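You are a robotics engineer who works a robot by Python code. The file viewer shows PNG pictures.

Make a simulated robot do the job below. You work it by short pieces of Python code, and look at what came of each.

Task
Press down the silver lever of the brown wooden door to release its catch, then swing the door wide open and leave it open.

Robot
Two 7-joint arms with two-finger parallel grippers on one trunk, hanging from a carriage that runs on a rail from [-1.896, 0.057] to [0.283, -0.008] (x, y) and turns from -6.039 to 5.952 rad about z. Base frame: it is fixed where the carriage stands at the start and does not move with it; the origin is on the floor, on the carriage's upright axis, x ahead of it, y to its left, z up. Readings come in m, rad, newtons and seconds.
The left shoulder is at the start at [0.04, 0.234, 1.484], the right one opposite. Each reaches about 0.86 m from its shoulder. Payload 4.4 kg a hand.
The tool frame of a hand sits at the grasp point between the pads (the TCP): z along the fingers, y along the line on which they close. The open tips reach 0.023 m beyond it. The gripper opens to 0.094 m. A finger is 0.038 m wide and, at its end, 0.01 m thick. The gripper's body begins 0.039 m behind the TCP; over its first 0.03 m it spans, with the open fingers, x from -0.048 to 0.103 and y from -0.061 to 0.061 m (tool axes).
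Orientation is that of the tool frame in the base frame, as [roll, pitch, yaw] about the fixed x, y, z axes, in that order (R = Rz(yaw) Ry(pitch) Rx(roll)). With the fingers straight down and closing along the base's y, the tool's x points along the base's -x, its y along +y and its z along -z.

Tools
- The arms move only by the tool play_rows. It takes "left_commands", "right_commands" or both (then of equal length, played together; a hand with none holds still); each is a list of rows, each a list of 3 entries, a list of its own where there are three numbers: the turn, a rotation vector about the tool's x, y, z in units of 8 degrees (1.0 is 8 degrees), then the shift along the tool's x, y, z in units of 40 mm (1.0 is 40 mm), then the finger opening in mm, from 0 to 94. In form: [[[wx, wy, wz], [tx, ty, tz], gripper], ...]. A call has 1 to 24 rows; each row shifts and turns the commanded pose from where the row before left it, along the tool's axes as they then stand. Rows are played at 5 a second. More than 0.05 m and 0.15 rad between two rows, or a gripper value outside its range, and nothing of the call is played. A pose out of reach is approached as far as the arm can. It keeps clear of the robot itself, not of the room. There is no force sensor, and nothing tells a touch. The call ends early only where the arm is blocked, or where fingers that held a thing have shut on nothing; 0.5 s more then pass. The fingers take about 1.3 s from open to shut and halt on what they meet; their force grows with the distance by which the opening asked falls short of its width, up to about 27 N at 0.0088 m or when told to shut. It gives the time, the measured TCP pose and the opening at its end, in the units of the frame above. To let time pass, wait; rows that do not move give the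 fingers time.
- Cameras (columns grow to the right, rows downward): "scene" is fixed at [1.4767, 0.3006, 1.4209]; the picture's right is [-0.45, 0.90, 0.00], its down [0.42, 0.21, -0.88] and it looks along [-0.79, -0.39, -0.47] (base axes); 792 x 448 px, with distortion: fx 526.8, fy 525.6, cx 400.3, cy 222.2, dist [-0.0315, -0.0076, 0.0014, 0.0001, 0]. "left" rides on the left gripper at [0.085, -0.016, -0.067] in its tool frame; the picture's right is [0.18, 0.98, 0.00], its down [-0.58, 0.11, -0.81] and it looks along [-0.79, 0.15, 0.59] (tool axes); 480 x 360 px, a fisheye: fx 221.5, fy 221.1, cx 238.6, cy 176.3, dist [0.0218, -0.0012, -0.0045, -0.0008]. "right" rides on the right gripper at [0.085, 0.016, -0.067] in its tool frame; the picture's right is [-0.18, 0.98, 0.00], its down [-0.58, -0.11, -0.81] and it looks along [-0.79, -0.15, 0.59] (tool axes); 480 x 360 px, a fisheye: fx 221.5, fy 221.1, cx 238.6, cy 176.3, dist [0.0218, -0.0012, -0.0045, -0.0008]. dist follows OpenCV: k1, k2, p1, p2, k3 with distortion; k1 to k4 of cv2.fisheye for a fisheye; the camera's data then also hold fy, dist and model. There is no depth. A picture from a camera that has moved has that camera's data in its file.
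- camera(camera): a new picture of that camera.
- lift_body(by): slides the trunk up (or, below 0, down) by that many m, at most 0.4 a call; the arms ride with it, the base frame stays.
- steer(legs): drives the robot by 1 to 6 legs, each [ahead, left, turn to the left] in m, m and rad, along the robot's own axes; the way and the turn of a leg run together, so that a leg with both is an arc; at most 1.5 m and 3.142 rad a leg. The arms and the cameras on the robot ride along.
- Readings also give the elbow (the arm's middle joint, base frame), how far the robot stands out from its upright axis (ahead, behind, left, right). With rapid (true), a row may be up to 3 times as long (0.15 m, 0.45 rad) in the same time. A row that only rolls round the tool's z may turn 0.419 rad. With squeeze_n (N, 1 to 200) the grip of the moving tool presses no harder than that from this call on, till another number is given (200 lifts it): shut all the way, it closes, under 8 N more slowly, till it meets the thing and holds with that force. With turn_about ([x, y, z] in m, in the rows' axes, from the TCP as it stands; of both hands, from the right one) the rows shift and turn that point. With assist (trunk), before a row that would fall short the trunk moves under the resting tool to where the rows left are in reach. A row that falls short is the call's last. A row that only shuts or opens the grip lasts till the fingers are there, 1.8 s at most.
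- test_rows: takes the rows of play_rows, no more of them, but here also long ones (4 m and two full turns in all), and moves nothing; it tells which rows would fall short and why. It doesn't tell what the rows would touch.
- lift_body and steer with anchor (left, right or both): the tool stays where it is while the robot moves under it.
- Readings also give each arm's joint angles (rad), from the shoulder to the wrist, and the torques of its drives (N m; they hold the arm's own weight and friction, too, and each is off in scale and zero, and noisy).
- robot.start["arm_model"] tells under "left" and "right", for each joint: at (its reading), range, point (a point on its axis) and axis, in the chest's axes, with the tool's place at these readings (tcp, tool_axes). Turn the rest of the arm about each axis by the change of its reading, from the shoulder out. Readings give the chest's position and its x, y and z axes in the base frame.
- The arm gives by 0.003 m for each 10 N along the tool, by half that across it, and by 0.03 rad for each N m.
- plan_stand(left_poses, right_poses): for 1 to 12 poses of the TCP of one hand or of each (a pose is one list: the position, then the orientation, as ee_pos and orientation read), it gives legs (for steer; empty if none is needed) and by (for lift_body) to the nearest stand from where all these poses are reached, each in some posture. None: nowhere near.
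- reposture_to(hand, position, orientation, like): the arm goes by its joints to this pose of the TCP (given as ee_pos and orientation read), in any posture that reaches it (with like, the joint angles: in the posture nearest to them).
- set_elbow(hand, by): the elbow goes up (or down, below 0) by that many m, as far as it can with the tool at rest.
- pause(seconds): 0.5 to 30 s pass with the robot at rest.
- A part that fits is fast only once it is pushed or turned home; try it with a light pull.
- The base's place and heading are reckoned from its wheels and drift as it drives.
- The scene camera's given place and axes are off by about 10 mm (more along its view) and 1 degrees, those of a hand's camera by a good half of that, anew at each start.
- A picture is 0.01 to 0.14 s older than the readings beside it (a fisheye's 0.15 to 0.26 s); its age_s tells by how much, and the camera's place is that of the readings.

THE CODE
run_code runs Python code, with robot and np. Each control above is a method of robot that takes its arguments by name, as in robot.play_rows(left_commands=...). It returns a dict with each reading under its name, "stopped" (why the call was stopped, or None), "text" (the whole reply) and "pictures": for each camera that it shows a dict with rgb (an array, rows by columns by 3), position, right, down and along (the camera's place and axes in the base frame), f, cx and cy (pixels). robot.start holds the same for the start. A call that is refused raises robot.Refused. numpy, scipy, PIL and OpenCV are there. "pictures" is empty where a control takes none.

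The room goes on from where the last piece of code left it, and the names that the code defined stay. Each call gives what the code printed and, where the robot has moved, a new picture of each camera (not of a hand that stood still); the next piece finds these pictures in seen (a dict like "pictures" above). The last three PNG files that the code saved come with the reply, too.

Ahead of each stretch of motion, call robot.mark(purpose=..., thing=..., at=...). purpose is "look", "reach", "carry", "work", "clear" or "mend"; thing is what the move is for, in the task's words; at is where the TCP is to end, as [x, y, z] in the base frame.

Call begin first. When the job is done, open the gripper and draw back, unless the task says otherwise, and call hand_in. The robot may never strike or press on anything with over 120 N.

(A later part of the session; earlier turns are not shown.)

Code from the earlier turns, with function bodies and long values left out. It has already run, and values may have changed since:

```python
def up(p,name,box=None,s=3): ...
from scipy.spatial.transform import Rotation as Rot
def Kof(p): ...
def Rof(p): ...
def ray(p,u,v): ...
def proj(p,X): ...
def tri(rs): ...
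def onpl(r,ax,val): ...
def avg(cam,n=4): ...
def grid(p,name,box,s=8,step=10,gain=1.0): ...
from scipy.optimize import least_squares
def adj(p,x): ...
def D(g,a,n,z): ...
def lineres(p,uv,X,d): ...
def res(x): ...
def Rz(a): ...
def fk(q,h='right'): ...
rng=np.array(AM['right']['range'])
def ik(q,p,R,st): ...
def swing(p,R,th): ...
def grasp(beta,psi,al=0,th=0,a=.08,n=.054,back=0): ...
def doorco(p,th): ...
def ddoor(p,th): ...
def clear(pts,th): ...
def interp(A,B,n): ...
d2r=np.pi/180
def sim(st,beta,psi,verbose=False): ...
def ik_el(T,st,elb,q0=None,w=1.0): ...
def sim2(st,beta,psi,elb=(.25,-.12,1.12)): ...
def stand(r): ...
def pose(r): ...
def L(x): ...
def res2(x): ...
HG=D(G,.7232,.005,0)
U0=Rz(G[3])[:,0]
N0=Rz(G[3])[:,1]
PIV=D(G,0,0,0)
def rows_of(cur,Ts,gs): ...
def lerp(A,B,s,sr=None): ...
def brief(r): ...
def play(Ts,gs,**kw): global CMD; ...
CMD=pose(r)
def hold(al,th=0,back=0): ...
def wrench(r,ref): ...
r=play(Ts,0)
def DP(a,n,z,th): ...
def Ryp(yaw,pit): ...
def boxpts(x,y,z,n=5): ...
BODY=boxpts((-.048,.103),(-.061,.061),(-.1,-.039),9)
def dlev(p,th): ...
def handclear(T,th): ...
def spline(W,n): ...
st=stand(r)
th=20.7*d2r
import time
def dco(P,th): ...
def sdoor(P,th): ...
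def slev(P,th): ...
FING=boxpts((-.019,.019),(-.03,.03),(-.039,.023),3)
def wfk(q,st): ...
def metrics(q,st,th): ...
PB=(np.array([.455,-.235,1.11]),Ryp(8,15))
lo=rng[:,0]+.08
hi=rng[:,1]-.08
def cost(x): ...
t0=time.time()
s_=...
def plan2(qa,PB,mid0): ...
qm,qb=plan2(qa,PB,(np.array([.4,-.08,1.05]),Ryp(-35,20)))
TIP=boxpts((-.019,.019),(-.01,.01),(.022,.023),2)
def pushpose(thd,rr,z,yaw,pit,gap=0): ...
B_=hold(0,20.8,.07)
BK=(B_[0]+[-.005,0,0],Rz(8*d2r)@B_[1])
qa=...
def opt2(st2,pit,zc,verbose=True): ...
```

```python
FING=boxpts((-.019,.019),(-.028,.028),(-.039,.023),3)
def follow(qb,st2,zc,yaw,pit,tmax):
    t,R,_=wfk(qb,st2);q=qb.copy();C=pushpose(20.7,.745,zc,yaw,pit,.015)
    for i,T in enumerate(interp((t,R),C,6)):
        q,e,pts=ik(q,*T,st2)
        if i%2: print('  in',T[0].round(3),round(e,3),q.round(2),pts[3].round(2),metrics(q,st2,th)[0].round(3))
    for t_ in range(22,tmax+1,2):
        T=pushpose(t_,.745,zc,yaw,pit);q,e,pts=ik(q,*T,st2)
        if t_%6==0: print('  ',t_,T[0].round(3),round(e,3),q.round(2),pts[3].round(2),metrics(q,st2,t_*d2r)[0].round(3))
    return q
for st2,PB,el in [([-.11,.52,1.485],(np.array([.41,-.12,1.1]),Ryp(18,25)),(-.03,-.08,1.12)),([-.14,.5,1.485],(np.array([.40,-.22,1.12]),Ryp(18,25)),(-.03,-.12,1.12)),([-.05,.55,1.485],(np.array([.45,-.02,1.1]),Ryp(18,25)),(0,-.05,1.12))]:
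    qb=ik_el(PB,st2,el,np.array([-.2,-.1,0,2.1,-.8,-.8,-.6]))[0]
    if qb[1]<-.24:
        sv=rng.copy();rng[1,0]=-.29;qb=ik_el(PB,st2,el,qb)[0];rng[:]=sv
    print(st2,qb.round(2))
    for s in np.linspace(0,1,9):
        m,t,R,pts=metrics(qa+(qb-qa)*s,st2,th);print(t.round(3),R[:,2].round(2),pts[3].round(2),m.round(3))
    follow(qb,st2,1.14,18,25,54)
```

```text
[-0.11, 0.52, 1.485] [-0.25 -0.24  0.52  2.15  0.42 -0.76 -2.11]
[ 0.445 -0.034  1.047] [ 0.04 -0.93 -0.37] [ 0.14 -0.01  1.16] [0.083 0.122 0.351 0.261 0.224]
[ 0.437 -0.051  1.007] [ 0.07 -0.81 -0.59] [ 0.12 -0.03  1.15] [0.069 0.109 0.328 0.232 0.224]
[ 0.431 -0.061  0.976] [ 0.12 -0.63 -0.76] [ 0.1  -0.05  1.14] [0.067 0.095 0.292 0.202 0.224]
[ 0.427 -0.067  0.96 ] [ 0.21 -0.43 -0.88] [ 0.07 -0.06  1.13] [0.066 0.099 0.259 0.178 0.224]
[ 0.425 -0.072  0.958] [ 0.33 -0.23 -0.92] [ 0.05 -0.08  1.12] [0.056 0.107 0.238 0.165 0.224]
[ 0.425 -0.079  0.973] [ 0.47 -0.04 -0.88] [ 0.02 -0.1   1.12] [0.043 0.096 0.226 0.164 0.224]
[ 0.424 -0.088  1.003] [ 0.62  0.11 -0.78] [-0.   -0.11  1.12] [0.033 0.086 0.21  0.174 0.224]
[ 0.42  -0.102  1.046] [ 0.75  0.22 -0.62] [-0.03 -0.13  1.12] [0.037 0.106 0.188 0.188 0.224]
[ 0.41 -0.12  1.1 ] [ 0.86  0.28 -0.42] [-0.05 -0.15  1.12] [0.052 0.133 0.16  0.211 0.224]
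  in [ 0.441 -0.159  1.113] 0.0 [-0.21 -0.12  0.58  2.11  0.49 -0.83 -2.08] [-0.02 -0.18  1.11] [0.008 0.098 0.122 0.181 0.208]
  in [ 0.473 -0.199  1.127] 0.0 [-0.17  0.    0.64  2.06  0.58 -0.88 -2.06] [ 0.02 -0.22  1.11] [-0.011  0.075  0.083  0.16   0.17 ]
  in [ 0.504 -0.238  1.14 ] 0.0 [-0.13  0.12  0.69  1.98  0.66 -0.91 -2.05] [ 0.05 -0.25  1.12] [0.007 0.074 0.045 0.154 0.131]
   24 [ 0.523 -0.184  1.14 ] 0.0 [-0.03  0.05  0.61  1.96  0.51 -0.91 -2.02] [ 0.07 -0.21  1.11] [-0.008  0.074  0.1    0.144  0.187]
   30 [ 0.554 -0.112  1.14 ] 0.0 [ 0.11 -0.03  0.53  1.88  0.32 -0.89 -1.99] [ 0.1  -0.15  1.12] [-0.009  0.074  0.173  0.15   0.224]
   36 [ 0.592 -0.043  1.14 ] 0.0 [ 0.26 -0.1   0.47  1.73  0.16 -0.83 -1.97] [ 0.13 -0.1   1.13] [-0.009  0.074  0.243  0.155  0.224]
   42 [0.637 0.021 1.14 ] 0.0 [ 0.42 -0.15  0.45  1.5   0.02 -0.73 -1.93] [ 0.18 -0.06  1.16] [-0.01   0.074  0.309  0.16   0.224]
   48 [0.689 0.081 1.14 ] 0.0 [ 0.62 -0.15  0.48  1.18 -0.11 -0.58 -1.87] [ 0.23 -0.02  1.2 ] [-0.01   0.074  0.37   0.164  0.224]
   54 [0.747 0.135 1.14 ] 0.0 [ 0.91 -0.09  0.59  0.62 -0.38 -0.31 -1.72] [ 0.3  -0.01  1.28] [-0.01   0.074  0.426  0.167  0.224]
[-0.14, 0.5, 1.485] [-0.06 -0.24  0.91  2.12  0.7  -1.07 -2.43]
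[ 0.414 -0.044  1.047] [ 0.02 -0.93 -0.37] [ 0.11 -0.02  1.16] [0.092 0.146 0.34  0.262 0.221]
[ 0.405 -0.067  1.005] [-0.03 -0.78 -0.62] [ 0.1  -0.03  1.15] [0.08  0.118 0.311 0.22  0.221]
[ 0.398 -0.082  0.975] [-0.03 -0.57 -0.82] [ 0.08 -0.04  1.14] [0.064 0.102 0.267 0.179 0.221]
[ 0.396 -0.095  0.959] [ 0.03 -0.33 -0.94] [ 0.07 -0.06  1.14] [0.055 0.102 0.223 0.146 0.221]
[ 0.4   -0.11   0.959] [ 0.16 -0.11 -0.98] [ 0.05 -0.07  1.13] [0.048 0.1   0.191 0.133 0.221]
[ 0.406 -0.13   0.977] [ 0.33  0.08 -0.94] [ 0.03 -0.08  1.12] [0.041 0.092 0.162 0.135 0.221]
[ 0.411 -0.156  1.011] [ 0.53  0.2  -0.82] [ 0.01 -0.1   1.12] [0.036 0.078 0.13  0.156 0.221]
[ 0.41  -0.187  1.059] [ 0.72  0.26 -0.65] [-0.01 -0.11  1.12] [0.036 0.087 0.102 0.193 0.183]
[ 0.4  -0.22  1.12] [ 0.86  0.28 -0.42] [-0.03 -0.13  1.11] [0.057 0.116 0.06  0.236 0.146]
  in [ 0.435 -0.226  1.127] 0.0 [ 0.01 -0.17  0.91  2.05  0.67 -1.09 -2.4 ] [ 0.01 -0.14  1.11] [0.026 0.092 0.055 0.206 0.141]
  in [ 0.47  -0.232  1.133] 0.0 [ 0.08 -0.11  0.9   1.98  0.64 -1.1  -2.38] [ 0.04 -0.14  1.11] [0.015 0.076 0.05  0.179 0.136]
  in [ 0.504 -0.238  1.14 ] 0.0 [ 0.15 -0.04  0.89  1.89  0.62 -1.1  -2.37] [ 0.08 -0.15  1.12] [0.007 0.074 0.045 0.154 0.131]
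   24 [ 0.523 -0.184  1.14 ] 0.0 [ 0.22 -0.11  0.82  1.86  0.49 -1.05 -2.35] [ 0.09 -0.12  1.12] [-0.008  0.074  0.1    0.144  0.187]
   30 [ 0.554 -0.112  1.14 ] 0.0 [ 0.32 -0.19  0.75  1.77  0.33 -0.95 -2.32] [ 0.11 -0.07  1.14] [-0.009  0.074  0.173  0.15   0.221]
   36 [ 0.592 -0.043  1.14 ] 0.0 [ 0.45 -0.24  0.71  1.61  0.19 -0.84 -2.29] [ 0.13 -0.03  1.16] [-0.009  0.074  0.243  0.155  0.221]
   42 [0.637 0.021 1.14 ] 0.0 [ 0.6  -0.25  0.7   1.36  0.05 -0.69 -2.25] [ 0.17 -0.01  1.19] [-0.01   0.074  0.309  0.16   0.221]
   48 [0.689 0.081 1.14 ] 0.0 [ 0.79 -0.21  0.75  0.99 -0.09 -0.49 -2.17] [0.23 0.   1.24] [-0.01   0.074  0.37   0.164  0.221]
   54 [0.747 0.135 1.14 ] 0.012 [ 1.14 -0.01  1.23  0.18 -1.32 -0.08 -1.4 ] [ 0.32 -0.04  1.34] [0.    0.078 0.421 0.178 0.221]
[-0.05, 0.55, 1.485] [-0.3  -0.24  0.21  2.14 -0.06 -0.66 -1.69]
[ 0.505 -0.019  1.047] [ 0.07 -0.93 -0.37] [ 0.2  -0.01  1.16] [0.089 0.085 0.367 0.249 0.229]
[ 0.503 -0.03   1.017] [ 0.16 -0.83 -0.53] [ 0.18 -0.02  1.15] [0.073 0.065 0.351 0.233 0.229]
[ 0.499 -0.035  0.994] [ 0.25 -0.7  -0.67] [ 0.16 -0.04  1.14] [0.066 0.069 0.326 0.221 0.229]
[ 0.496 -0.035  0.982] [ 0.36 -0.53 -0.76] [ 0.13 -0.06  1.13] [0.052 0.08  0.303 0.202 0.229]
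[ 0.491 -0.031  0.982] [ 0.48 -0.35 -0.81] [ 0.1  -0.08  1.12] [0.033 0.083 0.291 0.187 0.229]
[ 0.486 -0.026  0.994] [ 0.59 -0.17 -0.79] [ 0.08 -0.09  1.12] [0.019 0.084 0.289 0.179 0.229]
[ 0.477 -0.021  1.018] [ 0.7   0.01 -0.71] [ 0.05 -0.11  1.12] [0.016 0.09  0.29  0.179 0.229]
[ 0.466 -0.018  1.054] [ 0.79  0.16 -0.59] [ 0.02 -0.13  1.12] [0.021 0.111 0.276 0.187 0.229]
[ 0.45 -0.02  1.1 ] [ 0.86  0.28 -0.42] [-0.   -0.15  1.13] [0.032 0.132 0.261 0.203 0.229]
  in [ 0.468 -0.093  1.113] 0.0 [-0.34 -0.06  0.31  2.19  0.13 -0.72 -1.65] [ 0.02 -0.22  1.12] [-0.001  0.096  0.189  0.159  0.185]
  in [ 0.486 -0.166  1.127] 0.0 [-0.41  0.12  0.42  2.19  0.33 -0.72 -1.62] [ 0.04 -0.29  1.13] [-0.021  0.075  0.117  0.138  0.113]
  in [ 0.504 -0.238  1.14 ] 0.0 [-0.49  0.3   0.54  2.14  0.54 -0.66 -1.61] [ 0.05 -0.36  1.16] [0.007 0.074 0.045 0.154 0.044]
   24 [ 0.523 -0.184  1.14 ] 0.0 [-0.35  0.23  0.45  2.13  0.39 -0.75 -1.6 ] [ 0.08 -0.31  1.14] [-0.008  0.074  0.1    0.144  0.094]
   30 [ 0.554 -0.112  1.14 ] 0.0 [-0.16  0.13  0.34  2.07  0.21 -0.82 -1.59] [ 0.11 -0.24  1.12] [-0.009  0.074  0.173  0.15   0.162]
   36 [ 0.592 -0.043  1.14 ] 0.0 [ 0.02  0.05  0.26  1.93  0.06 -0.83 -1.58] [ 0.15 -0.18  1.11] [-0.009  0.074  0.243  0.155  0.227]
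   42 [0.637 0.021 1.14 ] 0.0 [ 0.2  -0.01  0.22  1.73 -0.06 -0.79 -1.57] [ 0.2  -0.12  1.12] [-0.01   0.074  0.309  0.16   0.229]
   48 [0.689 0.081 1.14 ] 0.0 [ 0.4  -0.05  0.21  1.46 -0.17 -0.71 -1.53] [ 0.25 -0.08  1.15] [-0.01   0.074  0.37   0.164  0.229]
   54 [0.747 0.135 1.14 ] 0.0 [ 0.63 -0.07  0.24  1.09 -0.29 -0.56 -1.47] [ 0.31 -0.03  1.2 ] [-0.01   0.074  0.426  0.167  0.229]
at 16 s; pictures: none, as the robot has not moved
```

```python
st2=[-.15,.5,1.485]
for pit in [5,12,20]:
  for yaw in [12,18]:
    for ey in [-.14,-.18,-.22]:
        PB=(np.array([.39,-.225,1.14]),Ryp(yaw,pit))
        qb=ik_el(PB,st2,(-.06,ey,1.12),np.array([-.2,-.1,0.4,2.1,0,-.8,-1.6]))[0]
        M=[metrics(qa+(qb-qa)*s,st2,th) for s in np.linspace(0,1,13)]
        q=qb.copy()
        for T in interp(PB,pushpose(20.7,.745,1.15,yaw,pit,.015),6): q,e,pts=ik(q,*T,st2)
        print(pit,yaw,ey,qb.round(2),'sink',round(M[0][1][2]-min(m[1][2] for m in M),3),np.min([m[0] for m in M],0).round(3),'elb in',pts[3].round(2))
```

```text
5 12 -0.14 [-0.15 -0.26  0.85  2.07  1.1  -0.67 -2.68] sink 0.112 [0.034 0.077 0.066 0.161 0.152] elb in [ 0.05 -0.15  1.11]
5 12 -0.18 [-0.24 -0.18  0.75  2.07  1.07 -0.55 -2.58] sink 0.116 [0.034 0.082 0.066 0.164 0.152] elb in [ 0.04 -0.18  1.11]
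5 12 -0.22 [-0.32 -0.08  0.65  2.07  1.   -0.43 -2.43] sink 0.118 [0.035 0.085 0.066 0.166 0.152] elb in [ 0.03 -0.22  1.11]
5 18 -0.14 [-0.13 -0.24  0.9   2.05  1.19 -0.8  -2.75] sink 0.115 [0.035 0.069 0.058 0.153 0.136] elb in [ 0.05 -0.16  1.11]
5 18 -0.18 [-0.22 -0.16  0.8   2.05  1.2  -0.69 -2.68] sink 0.12 [0.035 0.072 0.058 0.157 0.136] elb in [ 0.04 -0.19  1.11]
5 18 -0.22 [-0.3  -0.08  0.71  2.05  1.19 -0.56 -2.6 ] sink 0.124 [0.036 0.076 0.058 0.159 0.136] elb in [ 0.03 -0.23  1.11]
12 12 -0.14 [-0.15 -0.24  0.85  2.12  0.87 -0.76 -2.47] sink 0.101 [0.036 0.088 0.064 0.157 0.153] elb in [ 0.05 -0.16  1.11]
12 12 -0.18 [-0.23 -0.17  0.75  2.12  0.83 -0.67 -2.34] sink 0.105 [0.037 0.092 0.064 0.16  0.153] elb in [ 0.04 -0.19  1.11]
12 12 -0.22 [-0.3  -0.08  0.66  2.12  0.75 -0.57 -2.18] sink 0.106 [0.037 0.086 0.064 0.161 0.153] elb in [ 0.03 -0.22  1.11]
12 18 -0.14 [-0.12 -0.22  0.9   2.1   0.99 -0.88 -2.57] sink 0.105 [0.035 0.078 0.056 0.149 0.137] elb in [ 0.06 -0.16  1.11]
12 18 -0.18 [-0.21 -0.15  0.8   2.1   0.98 -0.78 -2.48] sink 0.11 [0.038 0.084 0.056 0.153 0.137] elb in [ 0.05 -0.2   1.11]
12 18 -0.22 [-0.28 -0.07  0.71  2.1   0.95 -0.67 -2.37] sink 0.113 [0.037 0.088 0.056 0.155 0.137] elb in [ 0.04 -0.23  1.11]
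20 12 -0.14 [-0.13 -0.22  0.84  2.17  0.67 -0.9  -2.3 ] sink 0.089 [0.04  0.091 0.063 0.151 0.154] elb in [ 0.06 -0.16  1.12]
20 12 -0.18 [-0.21 -0.15  0.75  2.17  0.63 -0.83 -2.17] sink 0.092 [0.04  0.089 0.063 0.153 0.154] elb in [ 0.05 -0.19  1.11]
20 12 -0.22 [-0.28 -0.06  0.66  2.17  0.58 -0.75 -2.02] sink 0.093 [0.037 0.083 0.063 0.155 0.154] elb in [ 0.04 -0.23  1.12]
20 18 -0.14 [-0.11 -0.2   0.88  2.15  0.79 -1.   -2.41] sink 0.093 [0.041 0.09  0.055 0.143 0.139] elb in [ 0.07 -0.17  1.12]
20 18 -0.18 [-0.19 -0.13  0.8   2.15  0.78 -0.91 -2.31] sink 0.097 [0.042 0.089 0.055 0.147 0.139] elb in [ 0.06 -0.2   1.11]
20 18 -0.22 [-0.26 -0.05  0.71  2.15  0.76 -0.83 -2.19] sink 0.1 [0.041 0.086 0.055 0.148 0.139] elb in [ 0.05 -0.23  1.12]
at 16 s; pictures: none, as the robot has not moved
```

```python
def full(st2,PB,el,qg,zc,yaw,pit,st3=[.283,.65,1.485],t1=50,pit2=None):
    pit2=pit if pit2 is None else pit2
    qb=ik_el(PB,st2,el,np.array(qg))[0]
    M=[metrics(qa+(qb-qa)*s,st2,th) for s in np.linspace(0,1,13)]
    print(st2,yaw,pit,qb.round(2),'sink',round(min(M[0][1][2],PB[0][2])-min(m[1][2] for m in M),3),np.min([m[0] for m in M],0).round(3),'maxx',max(m[1][0] for m in M).round(3))
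    q=qb.copy()
    def pr(tag,T,s_,t_): print('  ',tag,T[0].round(3),round(e,3),q.round(2),pts[3].round(2),metrics(q,s_,t_*d2r)[0].round(3))
    for T in interp(PB,pushpose(20.7,.745,zc,yaw,pit,.015),6): q,e,pts=ik(q,*T,st2)
    pr('in',T,st2,20.7)
    for t_ in range(22,t1+1,2):
        T=pushpose(t_,.745,zc,yaw,np.interp(t_,[21,t1],[pit,pit2]));q,e,pts=ik(q,*T,st2)
        if t_%10==0: pr(t_,T,st2,t_)
    for i,s in enumerate(np.linspace(0,1,16)):
        s_=np.array(st2)+(np.array(st3)-st2)*s;q,e,pts=ik(q,*T,s_)
        if i%5==0 and i: pr('st',T,s_,t1)
    for t_ in range(t1,89,2):
        T=pushpose(t_,np.interp(t_,[t1,88],[.745,.58]),zc,np.interp(t_,[t1,88],[yaw,10]),pit2);q,e,pts=ik(q,*T,st3)
        if t_%10==8: pr(t_,T,st3,t_)
full([-.16,.5,1.485],(np.array([.37,-.225,1.14]),Ryp(18,0)),(-.08,-.2,1.12),[-.2,-.1,.7,2.1,-1.9,.6,.4],1.15,18,0)
full([-.16,.5,1.485],(np.array([.37,-.225,1.14]),Ryp(18,10)),(-.08,-.2,1.12),[-.2,-.1,.7,2.1,-1.9,.6,.4],1.15,18,10)
full([-.14,.5,1.485],(np.array([.39,-.225,1.10]),Ryp(18,30)),(-.06,-.18,1.12),[-.2,-.1,.7,2.1,.5,-.9,-2],1.14,18,30)
```

```text
[-0.16, 0.5, 1.485] 18 0 [-0.29 -0.14  0.75  2.03 -1.72  0.57  0.29] sink 0.018 [-0.     0.05   0.059  0.174  0.135] maxx 0.454
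   in [ 0.505 -0.237  1.15 ] 0.0 [ 0.    0.08  0.73  1.72 -1.85  0.57  0.39] [ 0.03 -0.22  1.11] [0.012 0.073 0.052 0.167 0.128]
   30 [ 0.555 -0.111  1.15 ] 0.0 [ 0.2  -0.05  0.59  1.61 -2.1   0.45  0.41] [ 0.08 -0.13  1.12] [-0.003  0.065  0.18   0.163  0.221]
   40 [0.622 0.002 1.15 ] 0.0 [ 0.44 -0.07  0.46  1.27 -2.11  0.24  0.3 ] [ 0.14 -0.08  1.16] [-0.003  0.063  0.294  0.171  0.221]
   50 [0.709 0.101 1.15 ] 0.0 [ 0.91  0.2  -0.55  0.39 -1.99 -0.38  1.03] [ 0.29 -0.08  1.28] [-0.003  0.061  0.396  0.178  0.221]
   st [0.709 0.101 1.15 ] 0.0 [ 0.31  0.08 -0.06  1.4  -1.05 -0.31 -0.44] [ 0.28 -0.13  1.14] [-0.003  0.061  0.396  0.178  0.229]
   st [0.709 0.101 1.15 ] 0.0 [-0.04 -0.   -0.12  1.83 -1.11 -0.46 -0.52] [ 0.31 -0.16  1.11] [-0.003  0.061  0.396  0.178  0.238]
   st [0.709 0.101 1.15 ] 0.0 [-0.39 -0.18 -0.23  2.07 -1.53 -0.47 -0.32] [ 0.32 -0.18  1.13] [-0.003  0.061  0.396  0.178  0.234]
   58 [0.808 0.138 1.15 ] 0.0 [-0.11 -0.17 -0.11  1.86 -1.34 -0.46 -0.46] [ 0.41 -0.12  1.12] [-0.003  0.058  0.439  0.181  0.247]
   68 [0.931 0.162 1.15 ] 0.0 [ 0.2  -0.1  -0.    1.54 -1.3  -0.44 -0.41] [ 0.52 -0.08  1.13] [-0.003  0.058  0.47   0.183  0.247]
   78 [1.049 0.162 1.15 ] 0.0 [ 0.48  0.01  0.06  1.14 -1.48 -0.38 -0.12] [ 0.62 -0.06  1.17] [-0.003  0.058  0.476  0.183  0.247]
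   88 [1.154 0.14  1.15 ] 0.0 [ 0.83  0.2  -0.2   0.5  -1.82 -0.46  0.59] [ 0.73 -0.05  1.26] [-0.003  0.059  0.461  0.183  0.247]
[-0.16, 0.5, 1.485] 18 10 [-0.27 -0.13  0.76  2.11 -2.1   0.69  0.65] sink 0.005 [-0.013  0.055  0.056  0.169  0.136] maxx 0.463
   in [ 0.504 -0.238  1.15 ] 0.0 [ 0.03  0.08  0.74  1.79 -2.2   0.71  0.71] [ 0.04 -0.21  1.11] [0.01  0.085 0.048 0.166 0.128]
   30 [ 0.554 -0.111  1.15 ] 0.0 [ 0.24 -0.08  0.62  1.67 -2.5   0.63  0.74] [ 0.08 -0.12  1.13] [-0.005  0.077  0.176  0.161  0.221]
   40 [6.22e-01 1.00e-03 1.15e+00] 0.0 [ 0.49 -0.15  0.58  1.35 -2.67  0.44  0.71] [ 0.14 -0.05  1.17] [-0.006  0.074  0.29   0.17   0.221]
   50 [0.708 0.1   1.15 ] 0.0 [ 0.84 -0.    0.38  0.61 -2.55  0.03  0.69] [ 0.25 -0.05  1.26] [-0.006  0.071  0.393  0.177  0.221]
   st [0.708 0.1   1.15 ] 0.002 [ 0.47 -0.4   0.64  1.47 -2.84  0.38  0.67] [0.23 0.03 1.18] [-0.006  0.071  0.391  0.177  0.229]
   st [0.708 0.1   1.15 ] 0.08 [ 0.08 -0.4   0.44  1.92 -2.86  0.41  0.8 ] [ 0.27 -0.03  1.14] [-0.001  0.076  0.336  0.181  0.238]
   st [0.708 0.1   1.15 ] 0.105 [-0.39 -0.4   0.15  2.17 -2.86  0.24  0.76] [ 0.29 -0.12  1.15] [-0.003  0.053  0.333  0.184  0.247]
   58 [0.807 0.138 1.15 ] 0.152 [ 0.02 -0.4   0.43  2.   -2.86  0.32  0.69] [ 0.4  -0.04  1.14] [-0.019  0.087  0.337  0.167  0.247]
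   68 [0.93  0.162 1.15 ] 0.17 [ 0.44 -0.4   0.76  1.69 -2.86  0.3   0.55] [0.52 0.03 1.17] [-0.022  0.106  0.346  0.157  0.247]
   78 [1.048 0.162 1.15 ] 0.018 [ 0.72 -0.4   0.93  1.22 -2.86  0.16  0.47] [0.58 0.08 1.23] [-0.012  0.067  0.46   0.176  0.247]
   88 [1.153 0.14  1.15 ] 0.0 [ 0.9  -0.09  0.88  0.67 -2.8  -0.06  0.53] [0.69 0.02 1.27] [-0.006  0.07   0.459  0.182  0.247]
[-0.14, 0.5, 1.485] 18 30 [-0.2  -0.13  0.77  2.11  0.65 -1.   -2.24] sink 0.101 [0.045 0.087 0.054 0.141 0.143] maxx 0.414
   in [ 0.504 -0.238  1.14 ] 0.0 [ 0.07  0.07  0.76  1.9   0.56 -1.1  -2.16] [ 0.07 -0.2   1.12] [0.006 0.073 0.045 0.148 0.134]
   30 [ 0.554 -0.112  1.14 ] 0.0 [ 0.26 -0.07  0.59  1.78  0.26 -1.   -2.08] [ 0.11 -0.12  1.13] [-0.01   0.073  0.173  0.144  0.221]
   40 [0.621 0.    1.14 ] 0.0 [ 0.5  -0.15  0.52  1.45  0.01 -0.83 -2.  ] [ 0.16 -0.05  1.17] [-0.011  0.073  0.287  0.152  0.221]
   50 [0.708 0.1   1.14 ] 0.0 [ 0.85 -0.11  0.56  0.8  -0.25 -0.51 -1.83] [ 0.26 -0.02  1.26] [-0.011  0.073  0.389  0.159  0.221]
   st [0.708 0.1   1.14 ] 0.0 [ 0.46 -0.36  0.51  1.54 -0.23 -0.77 -1.91] [0.25 0.02 1.18] [-0.011  0.073  0.389  0.159  0.229]
   st [0.708 0.1   1.14 ] 0.0 [ 0.06 -0.4   0.22  1.97 -0.34 -0.86 -1.67] [ 0.27 -0.03  1.14] [-0.011  0.073  0.389  0.159  0.238]
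   st [0.708 0.1   1.14 ] 0.0 [-0.34 -0.4  -0.11  2.23 -0.63 -0.84 -1.35] [ 0.3  -0.1   1.15] [-0.011  0.073  0.389  0.159  0.247]
   58 [0.806 0.137 1.14 ] 0.0 [-0.03 -0.35  0.03  2.   -0.58 -0.9  -1.35] [ 0.4  -0.05  1.13] [-0.012  0.073  0.433  0.162  0.247]
   68 [0.93  0.162 1.14 ] 0.0 [ 0.29 -0.24  0.16  1.65 -0.53 -0.88 -1.31] [ 0.51 -0.02  1.14] [-0.012  0.08   0.464  0.163  0.247]
   78 [1.047 0.162 1.14 ] 0.0 [ 0.56 -0.1   0.25  1.25 -0.51 -0.76 -1.24] [ 0.62 -0.01  1.19] [-0.012  0.081  0.471  0.163  0.247]
   88 [1.152 0.14  1.14 ] 0.0 [ 0.86  0.07  0.31  0.69 -0.58 -0.53 -1.11] [ 0.72 -0.02  1.26] [-0.012  0.08   0.457  0.163  0.247]
at 16 s; pictures: none, as the robot has not moved
```

```python
def bko(bk,dx,yw,dz=0):
    B_=hold(0,20.85,bk);return (B_[0]+[dx,0,dz],Rz(yw*d2r)@B_[1])
REL=[bko(.008,-.001,0),bko(.025,-.003,2),bko(.045,-.01,7),bko(.062,-.022,14,.003),bko(.072,-.034,20,.007),bko(.075,-.04,23,.01)]
qa=np.array(r['right_joint angles'])
for P in REL:
    qa,e,pts=ik(qa,*P,st);print(qa.round(2),metrics(qa,st,th)[0].round(3),slev(BODY@P[1].T+P[0],th).min().round(3))
print(robot.test_rows(right_commands=rows_of(CMD,REL,36))['text'])
for sx,px,pit in [(-.15,.35,-6),(-.15,.32,-6),(-.17,.34,-10)]:
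    st2=[sx,.5,1.485]
    print('steer',np.min([metrics(qa,np.array(st)+(np.array(st2)-st)*s,th)[0] for s in np.linspace(0,1,12)],0).round(3))
    full(st2,(np.array([px,-.235,1.15]),Ryp(16,pit)),(-.08,-.19,1.12),[-.2,-.1,.7,2.1,-1.9,.6,.4],1.17,16,pit,t1=48)
```

```text
[ 0.4  -0.21  0.38  1.13 -1.46 -1.87  0.27] [0.03  0.001 0.254 0.108 0.214] 0.023
[ 0.4  -0.23  0.35  1.14 -1.48 -1.87  0.25] [ 0.044 -0.007  0.271  0.118  0.214] 0.038
[ 0.37 -0.26  0.3   1.19 -1.5  -1.84  0.2 ] [0.059 0.006 0.29  0.133 0.214] 0.051
[ 0.3  -0.29  0.23  1.29 -1.52 -1.78  0.12] [0.069 0.019 0.304 0.15  0.214] 0.062
[ 0.24 -0.31  0.18  1.38 -1.53 -1.72  0.06] [0.066 0.025 0.311 0.157 0.214] 0.069
[ 0.2  -0.32  0.15  1.43 -1.54 -1.69  0.02] [0.061 0.025 0.313 0.161 0.214] 0.073
every row is in reach
steer [0.046 0.019 0.313 0.161 0.214]
[-0.15, 0.5, 1.485] 16 -6 [-0.32 -0.21  0.8   2.06 -1.47  0.58  0.05] sink 0.015 [0.028 0.087 0.049 0.212 0.13 ] maxx 0.424
   in [ 0.505 -0.237  1.17 ] 0.0 [-0.02  0.06  0.72  1.77 -1.7   0.5   0.27] [ 0.03 -0.21  1.11] [0.011 0.084 0.052 0.165 0.133]
   30 [ 0.554 -0.111  1.17 ] 0.0 [ 0.17 -0.06  0.57  1.65 -1.93  0.37  0.27] [ 0.07 -0.13  1.12] [-0.004  0.079  0.18   0.161  0.221]
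   40 [6.22e-01 1.00e-03 1.17e+00] 0.0 [ 0.39 -0.03  0.35  1.32 -1.75  0.11  0.03] [ 0.15 -0.1   1.15] [-0.005  0.077  0.294  0.169  0.221]
   st [0.69  0.081 1.17 ] 0.0 [ 0.23 -0.04  0.1   1.52 -1.26 -0.19 -0.39] [ 0.24 -0.11  1.13] [-0.005  0.076  0.377  0.175  0.229]
   st [0.69  0.081 1.17 ] 0.0 [-0.12 -0.17  0.02  1.91 -1.35 -0.26 -0.43] [ 0.26 -0.13  1.11] [-0.005  0.076  0.377  0.175  0.238]
   st [0.69  0.081 1.17 ] 0.0 [-0.47 -0.23 -0.21  2.12 -1.88 -0.43 -0.03] [ 0.29 -0.18  1.15] [-0.005  0.076  0.377  0.175  0.23 ]
   48 [0.69  0.081 1.17 ] 0.0 [-0.47 -0.23 -0.21  2.12 -1.88 -0.43 -0.03] [ 0.29 -0.18  1.15] [-0.005  0.076  0.377  0.175  0.23 ]
   58 [0.81  0.132 1.17 ] 0.0 [-0.11 -0.32  0.02  1.87 -1.69 -0.28 -0.24] [ 0.38 -0.08  1.13] [-0.005  0.074  0.433  0.18   0.247]
   68 [0.932 0.158 1.17 ] 0.0 [ 0.21 -0.22  0.14  1.55 -1.66 -0.29 -0.19] [ 0.49 -0.05  1.13] [-0.005  0.074  0.465  0.183  0.247]
   78 [1.049 0.16  1.17 ] 0.0 [ 0.48 -0.01  0.09  1.15 -1.77 -0.37  0.12] [ 0.62 -0.05  1.17] [-0.005  0.074  0.473  0.182  0.247]
   88 [1.153 0.14  1.17 ] 0.0 [ 0.82  0.2  -0.19  0.52 -1.97 -0.52  0.71] [ 0.73 -0.05  1.26] [-0.005  0.075  0.459  0.183  0.247]
steer [0.046 0.019 0.313 0.161 0.214]
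[-0.15, 0.5, 1.485] 16 -6 [-0.37 -0.28  0.82  2.11 -1.42  0.62  0.  ] sink 0.019 [0.041 0.101 0.048 0.225 0.129] maxx 0.411
   in [ 0.505 -0.237  1.17 ] 0.0 [-0.02  0.06  0.73  1.77 -1.7   0.5   0.27] [ 0.03 -0.21  1.11] [0.011 0.084 0.052 0.165 0.133]
   30 [ 0.554 -0.111  1.17 ] 0.0 [ 0.18 -0.06  0.57  1.65 -1.93  0.37  0.27] [ 0.07 -0.13  1.12] [-0.004  0.079  0.18   0.161  0.221]
   40 [6.22e-01 1.00e-03 1.17e+00] 0.0 [ 0.39 -0.03  0.36  1.32 -1.75  0.12  0.02] [ 0.14 -0.1   1.15] [-0.005  0.077  0.294  0.169  0.221]
   st [0.69  0.081 1.17 ] 0.0 [ 0.23 -0.04  0.1   1.52 -1.26 -0.19 -0.39] [ 0.24 -0.11  1.13] [-0.005  0.076  0.377  0.175  0.229]
   st [0.69  0.081 1.17 ] 0.0 [-0.12 -0.17  0.02  1.91 -1.35 -0.26 -0.43] [ 0.26 -0.13  1.11] [-0.005  0.076  0.377  0.175  0.238]
   st [0.69  0.081 1.17 ] 0.0 [-0.47 -0.23 -0.21  2.12 -1.88 -0.43 -0.03] [ 0.29 -0.18  1.15] [-0.005  0.076  0.377  0.175  0.23 ]
   48 [0.69  0.081 1.17 ] 0.0 [-0.47 -0.23 -0.21  2.12 -1.88 -0.43 -0.03] [ 0.29 -0.18  1.15] [-0.005  0.076  0.377  0.175  0.23 ]
   58 [0.81  0.132 1.17 ] 0.0 [-0.11 -0.32  0.02  1.87 -1.69 -0.28 -0.24] [ 0.38 -0.08  1.13] [-0.005  0.074  0.433  0.18   0.247]
   68 [0.932 0.158 1.17 ] 0.0 [ 0.21 -0.22  0.14  1.55 -1.66 -0.29 -0.19] [ 0.49 -0.05  1.13] [-0.005  0.074  0.465  0.183  0.247]
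   78 [1.049 0.16  1.17 ] 0.0 [ 0.48 -0.01  0.09  1.15 -1.77 -0.37  0.12] [ 0.62 -0.05  1.17] [-0.005  0.074  0.473  0.182  0.247]
   88 [1.153 0.14  1.17 ] 0.0 [ 0.82  0.2  -0.19  0.52 -1.97 -0.52  0.71] [ 0.73 -0.05  1.26] [-0.005  0.075  0.459  0.183  0.247]
steer [0.047 0.019 0.313 0.161 0.214]
[-0.17, 0.5, 1.485] 16 -10 [-0.29 -0.2   0.81  2.01 -1.32  0.6  -0.09] sink 0.021 [0.04  0.099 0.048 0.226 0.13 ] maxx 0.411
   in [ 0.505 -0.238  1.17 ] 0.0 [ 0.02  0.09  0.71  1.67 -1.48  0.48  0.05] [ 0.03 -0.21  1.11] [0.01  0.08  0.051 0.164 0.133]
   30 [ 0.554 -0.111  1.17 ] 0.0 [ 0.21 -0.02  0.55  1.55 -1.59  0.34 -0.05] [ 0.07 -0.14  1.12] [-0.005  0.075  0.178  0.16   0.221]
   40 [6.21e-01 1.00e-03 1.17e+00] 0.0 [ 0.52 -0.14  0.62  1.2  -1.4   0.34 -0.55] [ 0.14 -0.05  1.17] [-0.006  0.074  0.293  0.168  0.221]
   st [0.689 0.081 1.17 ] 0.0 [ 0.39 -0.36  0.6   1.44 -1.44  0.27 -0.61] [0.21 0.   1.16] [-0.006  0.073  0.376  0.174  0.229]
   st [0.689 0.081 1.17 ] 0.015 [-0.06 -0.4   0.29  1.87 -1.02  0.1  -0.94] [ 0.23 -0.06  1.14] [-0.005  0.074  0.368  0.174  0.238]
   st [0.689 0.081 1.17 ] 0.013 [-0.5  -0.4  -0.05  2.09  0.42  0.27 -2.41] [ 0.26 -0.14  1.17] [-0.004  0.071  0.371  0.176  0.247]
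   48 [0.689 0.081 1.17 ] 0.004 [-0.49 -0.4  -0.07  2.09  0.53  0.28 -2.52] [ 0.26 -0.13  1.17] [-0.005  0.072  0.374  0.175  0.247]
   58 [0.81  0.132 1.17 ] 0.0 [-0.11 -0.4   0.11  1.84  0.81  0.2  -2.79] [ 0.37 -0.06  1.14] [-0.006  0.071  0.432  0.179  0.247]
   68 [0.931 0.158 1.17 ] 0.0 [ 0.23 -0.3   0.25  1.52  0.84  0.21 -2.78] [ 0.48 -0.02  1.14] [-0.006  0.069  0.464  0.182  0.247]
   78 [1.048 0.16  1.17 ] 0.0 [ 0.5  -0.07  0.22  1.1   0.87  0.33 -2.63] [ 0.61 -0.03  1.17] [-0.006  0.071  0.472  0.181  0.247]
   88 [1.153 0.14  1.17 ] 0.0 [ 0.87  0.16 -0.05  0.39  0.79  0.59 -2.19] [ 0.73 -0.03  1.27] [-0.006  0.072  0.459  0.181  0.247]
at 16 s; pictures: scene
```

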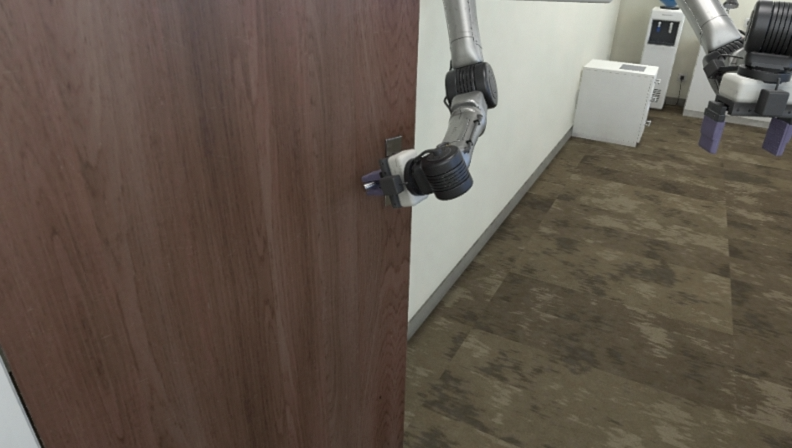

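```python
robot.mark(purpose="clear",thing="silver lever of the door",at=L(REL[-2][0]))
r=play([CMD]+REL[:-1],36);r10=r
p=avg('scene',2);grid(p,'s.png',(360,80,540,240),s=6,gain=1.3)
```

```text
stopped None t 19.9
right_ee_pos [0.6329, -0.0792, 1.0548]
right_orientation [-1.946, -0.009, -2.964]
right_finger_gap 0.0359
right_joint angles [0.216, -0.18, -0.009, 1.395, -1.365, -1.878, 0.066]
right_joint torques [11.47, -1.8, -0.98, 7.44, -0.9, -0.02, 0.0]
right_elbow [0.3203, -0.0891, 1.1319]
chest position [0.1146, -0.0023, 1.483]
err mm [-1.2 -1.2 -0.4] rot [-0.001  0.006 -0.003]
at 20 s; pictures: scene, right, s.png
```

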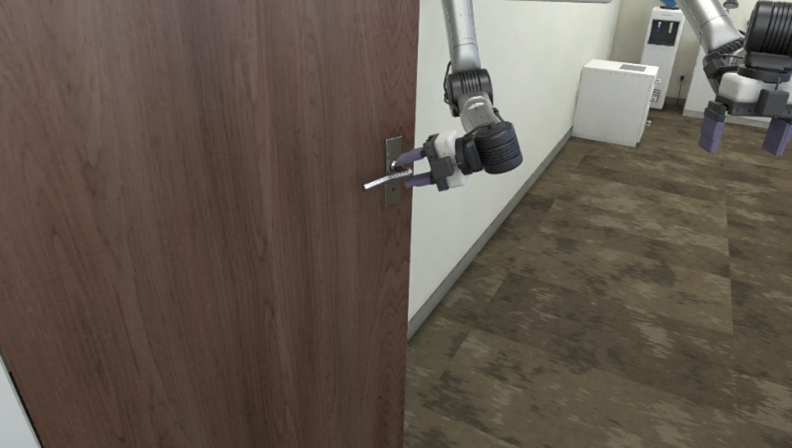

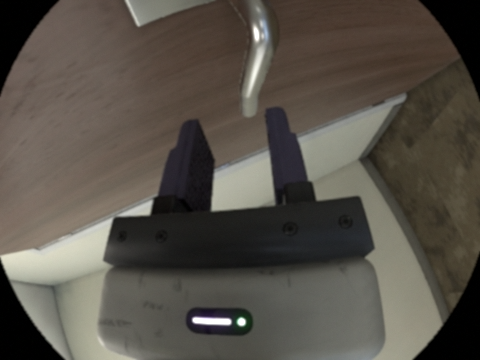

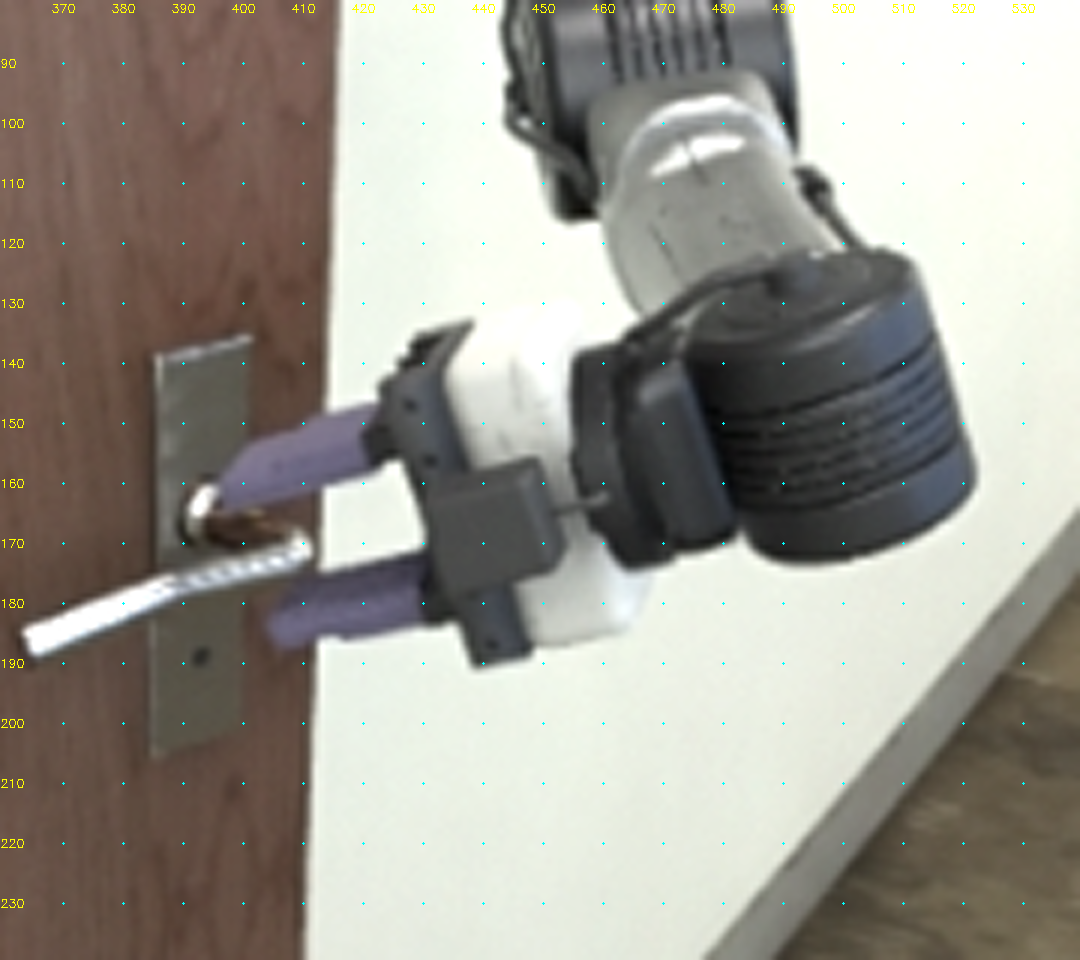

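```python
st=stand(r);qa=np.array(r['right_joint angles'])
for sx,hd,px,pit in [(-.16,.54,.34,-5),(-.18,.54,.34,-5),(-.17,.52,.34,-5)]:
    st2=[sx,hd,1.484]
    print('steer',np.min([metrics(qa,np.array(st)+(np.array(st2)-st)*s,th)[0] for s in np.linspace(0,1,20)],0).round(3))
    full(st2,(np.array([px,-.235,1.15]),Ryp(16,pit)),(-.08,-.2,1.12),[-.2,-.1,.7,2.1,-1.9,.6,.4],1.17,16,pit,t1=46)
```

```text
steer [0.051 0.018 0.31  0.135 0.214]
[-0.16, 0.54, 1.484] 16 -5 [-0.36 -0.21  0.83  2.08 -1.47  0.56  0.08] sink 0.013 [0.028 0.091 0.049 0.215 0.13 ] maxx 0.428
   in [ 0.505 -0.237  1.17 ] 0.0 [-0.04  0.1   0.74  1.76 -1.73  0.48  0.33] [ 0.03 -0.22  1.11] [0.011 0.085 0.052 0.165 0.133]
   30 [ 0.554 -0.111  1.17 ] 0.0 [ 0.17 -0.03  0.59  1.65 -2.    0.36  0.36] [ 0.07 -0.14  1.12] [-0.004  0.08   0.18   0.161  0.227]
   40 [6.22e-01 1.00e-03 1.17e+00] 0.0 [ 0.39 -0.01  0.41  1.33 -1.94  0.14  0.22] [ 0.14 -0.09  1.15] [-0.004  0.078  0.294  0.17   0.227]
   st [0.672 0.062 1.17 ] 0.0 [ 0.3  -0.38  0.58  1.62 -2.06  0.26  0.04] [ 0.19 -0.    1.15] [-0.004  0.077  0.357  0.174  0.234]
   st [0.672 0.062 1.17 ] 0.016 [-0.15 -0.4   0.27  1.99 -2.49  0.09  0.54] [ 0.21 -0.07  1.14] [-0.003  0.078  0.35   0.174  0.24 ]
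   st [0.672 0.062 1.17 ] 0.001 [-0.58 -0.4  -0.1   2.17 -2.3  -0.23  0.33] [ 0.24 -0.15  1.18] [-0.004  0.077  0.357  0.174  0.247]
   48 [0.695 0.075 1.17 ] 0.003 [-0.5  -0.4  -0.07  2.13 -2.15 -0.22  0.17] [ 0.26 -0.14  1.17] [-0.004  0.076  0.371  0.175  0.247]
   58 [0.813 0.127 1.17 ] 0.0 [-0.11 -0.4   0.11  1.89 -1.67 -0.19 -0.31] [ 0.37 -0.06  1.14] [-0.005  0.075  0.429  0.18   0.247]
   68 [0.933 0.154 1.17 ] 0.0 [ 0.22 -0.28  0.23  1.56 -1.64 -0.21 -0.28] [ 0.48 -0.03  1.14] [-0.005  0.075  0.462  0.183  0.247]
   78 [1.049 0.158 1.17 ] 0.0 [ 0.48 -0.04  0.15  1.16 -1.77 -0.33  0.07] [ 0.61 -0.04  1.17] [-0.005  0.075  0.471  0.183  0.247]
   88 [1.153 0.14  1.17 ] 0.0 [ 0.81  0.19 -0.14  0.55 -1.97 -0.49  0.67] [ 0.73 -0.05  1.25] [-0.005  0.075  0.46   0.183  0.247]
steer [0.05  0.018 0.31  0.135 0.214]
[-0.18, 0.54, 1.484] 16 -5 [-0.31 -0.18  0.83  2.05 -1.51  0.56  0.12] sink 0.01 [0.036 0.098 0.049 0.222 0.13 ] maxx 0.419
   in [ 0.505 -0.237  1.17 ] 0.0 [ 0.02  0.11  0.75  1.7  -1.73  0.49  0.31] [ 0.03 -0.21  1.11] [0.011 0.085 0.052 0.165 0.133]
   30 [ 0.554 -0.111  1.17 ] 0.0 [ 0.22 -0.    0.6   1.59 -1.96  0.36  0.32] [ 0.07 -0.14  1.12] [-0.004  0.08   0.18   0.161  0.227]
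   40 [6.22e-01 1.00e-03 1.17e+00] 0.0 [ 0.43  0.05  0.36  1.25 -1.74  0.09  0.08] [ 0.15 -0.11  1.16] [-0.004  0.078  0.294  0.17   0.227]
   st [0.672 0.062 1.17 ] 0.0 [ 0.18  0.1   0.02  1.58 -1.13 -0.29 -0.39] [ 0.24 -0.15  1.12] [-0.004  0.077  0.357  0.174  0.233]
   st [0.672 0.062 1.17 ] 0.0 [-0.17 -0.05 -0.05  1.98 -1.27 -0.38 -0.42] [ 0.26 -0.18  1.11] [-0.004  0.077  0.357  0.174  0.235]
   st [0.672 0.062 1.17 ] 0.0 [-0.54 -0.16 -0.26  2.17 -1.83 -0.49 -0.05] [ 0.29 -0.21  1.15] [-0.004  0.077  0.357  0.174  0.197]
   48 [0.695 0.075 1.17 ] 0.0 [-0.47 -0.2  -0.21  2.13 -1.78 -0.44 -0.11] [ 0.3  -0.19  1.14] [-0.004  0.076  0.372  0.174  0.223]
   58 [0.813 0.127 1.17 ] 0.0 [-0.11 -0.26 -0.02  1.89 -1.55 -0.35 -0.34] [ 0.39 -0.1   1.12] [-0.005  0.075  0.429  0.18   0.247]
   68 [0.933 0.154 1.17 ] 0.0 [ 0.2  -0.17  0.09  1.56 -1.52 -0.34 -0.28] [ 0.5  -0.06  1.13] [-0.005  0.075  0.462  0.183  0.247]
   78 [1.049 0.158 1.17 ] 0.0 [ 0.48  0.    0.08  1.16 -1.68 -0.38  0.05] [ 0.62 -0.05  1.17] [-0.005  0.075  0.471  0.183  0.247]
   88 [1.153 0.14  1.17 ] 0.0 [ 0.82  0.2  -0.19  0.55 -1.92 -0.5   0.65] [ 0.73 -0.05  1.26] [-0.005  0.075  0.46   0.183  0.247]
steer [0.046 0.017 0.31  0.135 0.214]
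[-0.17, 0.52, 1.484] 16 -5 [-0.32 -0.19  0.81  2.06 -1.51  0.56  0.11] sink 0.01 [0.031 0.094 0.049 0.218 0.13 ] maxx 0.423
   in [ 0.505 -0.237  1.17 ] 0.0 [ 0.01  0.1   0.73  1.73 -1.74  0.49  0.32] [ 0.03 -0.22  1.11] [0.011 0.085 0.052 0.165 0.133]
   30 [ 0.554 -0.111  1.17 ] 0.0 [ 0.21 -0.02  0.58  1.61 -1.98  0.37  0.33] [ 0.07 -0.14  1.12] [-0.004  0.08   0.18   0.161  0.224]
   40 [6.22e-01 1.00e-03 1.17e+00] 0.0 [ 0.42  0.02  0.36  1.27 -1.82  0.11  0.13] [ 0.15 -0.1   1.15] [-0.004  0.078  0.294  0.169  0.224]
   st [0.672 0.062 1.17 ] 0.0 [ 0.18  0.09  0.01  1.59 -1.13 -0.3  -0.4 ] [ 0.24 -0.15  1.12] [-0.004  0.077  0.357  0.174  0.231]
   st [0.672 0.062 1.17 ] 0.0 [-0.18 -0.05 -0.05  1.98 -1.27 -0.38 -0.42] [ 0.26 -0.18  1.11] [-0.004  0.077  0.357  0.174  0.236]
   st [0.672 0.062 1.17 ] 0.0 [-0.54 -0.16 -0.26  2.17 -1.83 -0.49 -0.05] [ 0.29 -0.22  1.15] [-0.004  0.077  0.357  0.174  0.197]
   48 [0.695 0.075 1.17 ] 0.0 [-0.47 -0.2  -0.21  2.13 -1.78 -0.45 -0.11] [ 0.3  -0.19  1.14] [-0.004  0.076  0.372  0.174  0.223]
   58 [0.813 0.127 1.17 ] 0.0 [-0.11 -0.26 -0.02  1.89 -1.55 -0.35 -0.34] [ 0.39 -0.1   1.12] [-0.005  0.075  0.429  0.18   0.247]
   68 [0.933 0.154 1.17 ] 0.0 [ 0.2  -0.17  0.09  1.56 -1.52 -0.34 -0.28] [ 0.5  -0.06  1.13] [-0.005  0.075  0.462  0.183  0.247]
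   78 [1.049 0.158 1.17 ] 0.0 [ 0.48  0.01  0.08  1.16 -1.68 -0.38  0.05] [ 0.62 -0.05  1.17] [-0.005  0.075  0.471  0.183  0.247]
   88 [1.153 0.14  1.17 ] 0.0 [ 0.82  0.2  -0.19  0.55 -1.91 -0.5   0.65] [ 0.73 -0.05  1.26] [-0.005  0.075  0.46   0.183  0.247]
at 20 s; pictures: none, as the robot has not moved
```

```python
def leg_to(r,sx,hd):
    s=stand(r);d=np.array([sx-s[0],-.0298*(sx-s[0]),0]);w=hd-s[1]
    v=Rz(-(s[1]+w/2))@d/np.sinc(w/2/np.pi);return [float(v[0]),float(v[1]),float(w)]
st2=[-.19,.54,1.484]
robot.mark(purpose="reach",thing="brown wooden door",at=L(wfk(qa,st2)[0]))
r=robot.steer(legs=[leg_to(r,-.19,.54)]);r11=r;print(r['text'])
st2=stand(r);qa=np.array(r['right_joint angles'])
PB=(np.array([.34,-.235,1.15]),Ryp(16,-5))
full(st2,PB,(-.08,-.19,1.12),[-.2,-.1,.7,2.1,-1.9,.6,.4],1.17,16,-5,t1=44)
P5={k:avg(k,2) for k in ['scene','right']}
grid(P5['right'],'r.png',(0,0,480,260),s=3,step=20,gain=1.5)
```

```text
time_s: 23.0
left_ee_pos: [0.199, 0.4837, 1.1813]
left_orientation: [3.14, 0.0, -2.601]
left_finger_gap: 0.0941
left_joint angles: [0.73, 0.33, -0.511, 1.491, 0.627, -1.988, 0.496]
left_joint torques: [18.94, 1.57, 4.68, 6.05, 0.07, 0.17, -0.28]
left_elbow: [-0.1113, 0.4519, 1.2332]
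right_ee_pos: [0.336, -0.0224, 1.0556]
right_orientation: [-1.947, -0.006, -2.87]
right_finger_gap: 0.0359
right_joint angles: [0.218, -0.143, -0.058, 1.393, -1.318, -1.918, 0.079]
right_joint torques: [11.24, -2.02, -1.16, 7.92, -0.86, -0.13, -0.03]
right_elbow: [0.0357, -0.0697, 1.1282]
trunk travel left (down, up): [-0.621, 0.149]
robot x, y, heading: [-0.1894, 0.005, 0.541]
stands out: [0.633, 0.094, 0.42, 0.329]
chest position: [-0.1885, 0.005, 1.4836]
chest axes: [[0.8568, 0.5157, -0.0001], [-0.5157, 0.8568, 0.0001], [0.0001, 0.0, 1.0]]
[-0.1885, 0.5418086026337858, 1.4836] 16 -5 [-0.27 -0.19  0.86  2.03 -1.55  0.6   0.13] sink 0.007 [0.035 0.099 0.049 0.221 0.13 ] maxx 0.422
   in [ 0.505 -0.237  1.17 ] 0.0 [ 0.06  0.1   0.79  1.68 -1.75  0.53  0.29] [ 0.03 -0.2   1.12] [0.011 0.085 0.052 0.165 0.133]
   30 [ 0.554 -0.111  1.17 ] 0.0 [ 0.25 -0.01  0.63  1.56 -1.95  0.39  0.27] [ 0.07 -0.13  1.13] [-0.004  0.08   0.18   0.161  0.227]
   40 [6.22e-01 1.00e-03 1.17e+00] 0.0 [ 0.47  0.02  0.44  1.21 -1.66  0.15 -0.08] [ 0.14 -0.09  1.16] [-0.004  0.078  0.294  0.17   0.227]
   st [0.654 0.042 1.17 ] 0.0 [ 0.27 -0.34  0.58  1.65 -2.1   0.28  0.12] [ 0.17 -0.02  1.15] [-0.004  0.077  0.337  0.173  0.234]
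   st [0.654 0.042 1.17 ] 0.009 [-0.19 -0.4   0.28  2.03 -2.4   0.11  0.49] [ 0.18 -0.08  1.14] [-0.004  0.078  0.333  0.172  0.24 ]
   st [0.654 0.042 1.17 ] 0.0 [-0.66 -0.38 -0.11  2.21 -2.39 -0.25  0.44] [ 0.22 -0.17  1.19] [-0.004  0.077  0.337  0.173  0.24 ]
   48 [0.699 0.07  1.17 ] 0.005 [-0.49 -0.4  -0.05  2.14 -2.16 -0.2   0.19] [ 0.26 -0.14  1.17] [-0.004  0.075  0.365  0.174  0.247]
   58 [0.816 0.122 1.17 ] 0.0 [-0.1  -0.4   0.12  1.89 -1.64 -0.18 -0.33] [ 0.37 -0.06  1.14] [-0.005  0.075  0.424  0.18   0.247]
   68 [0.934 0.151 1.17 ] 0.0 [ 0.22 -0.28  0.23  1.57 -1.63 -0.21 -0.29] [ 0.48 -0.03  1.14] [-0.005  0.075  0.459  0.183  0.247]
   78 [1.05  0.156 1.17 ] 0.0 [ 0.48 -0.04  0.15  1.16 -1.77 -0.33  0.07] [ 0.61 -0.04  1.17] [-0.005  0.075  0.47   0.183  0.247]
   88 [1.153 0.14  1.17 ] 0.0 [ 0.81  0.19 -0.14  0.55 -1.97 -0.49  0.67] [ 0.73 -0.05  1.25] [-0.005  0.075  0.46   0.183  0.247]
at 23 s; pictures: scene, right, left, r.png
```

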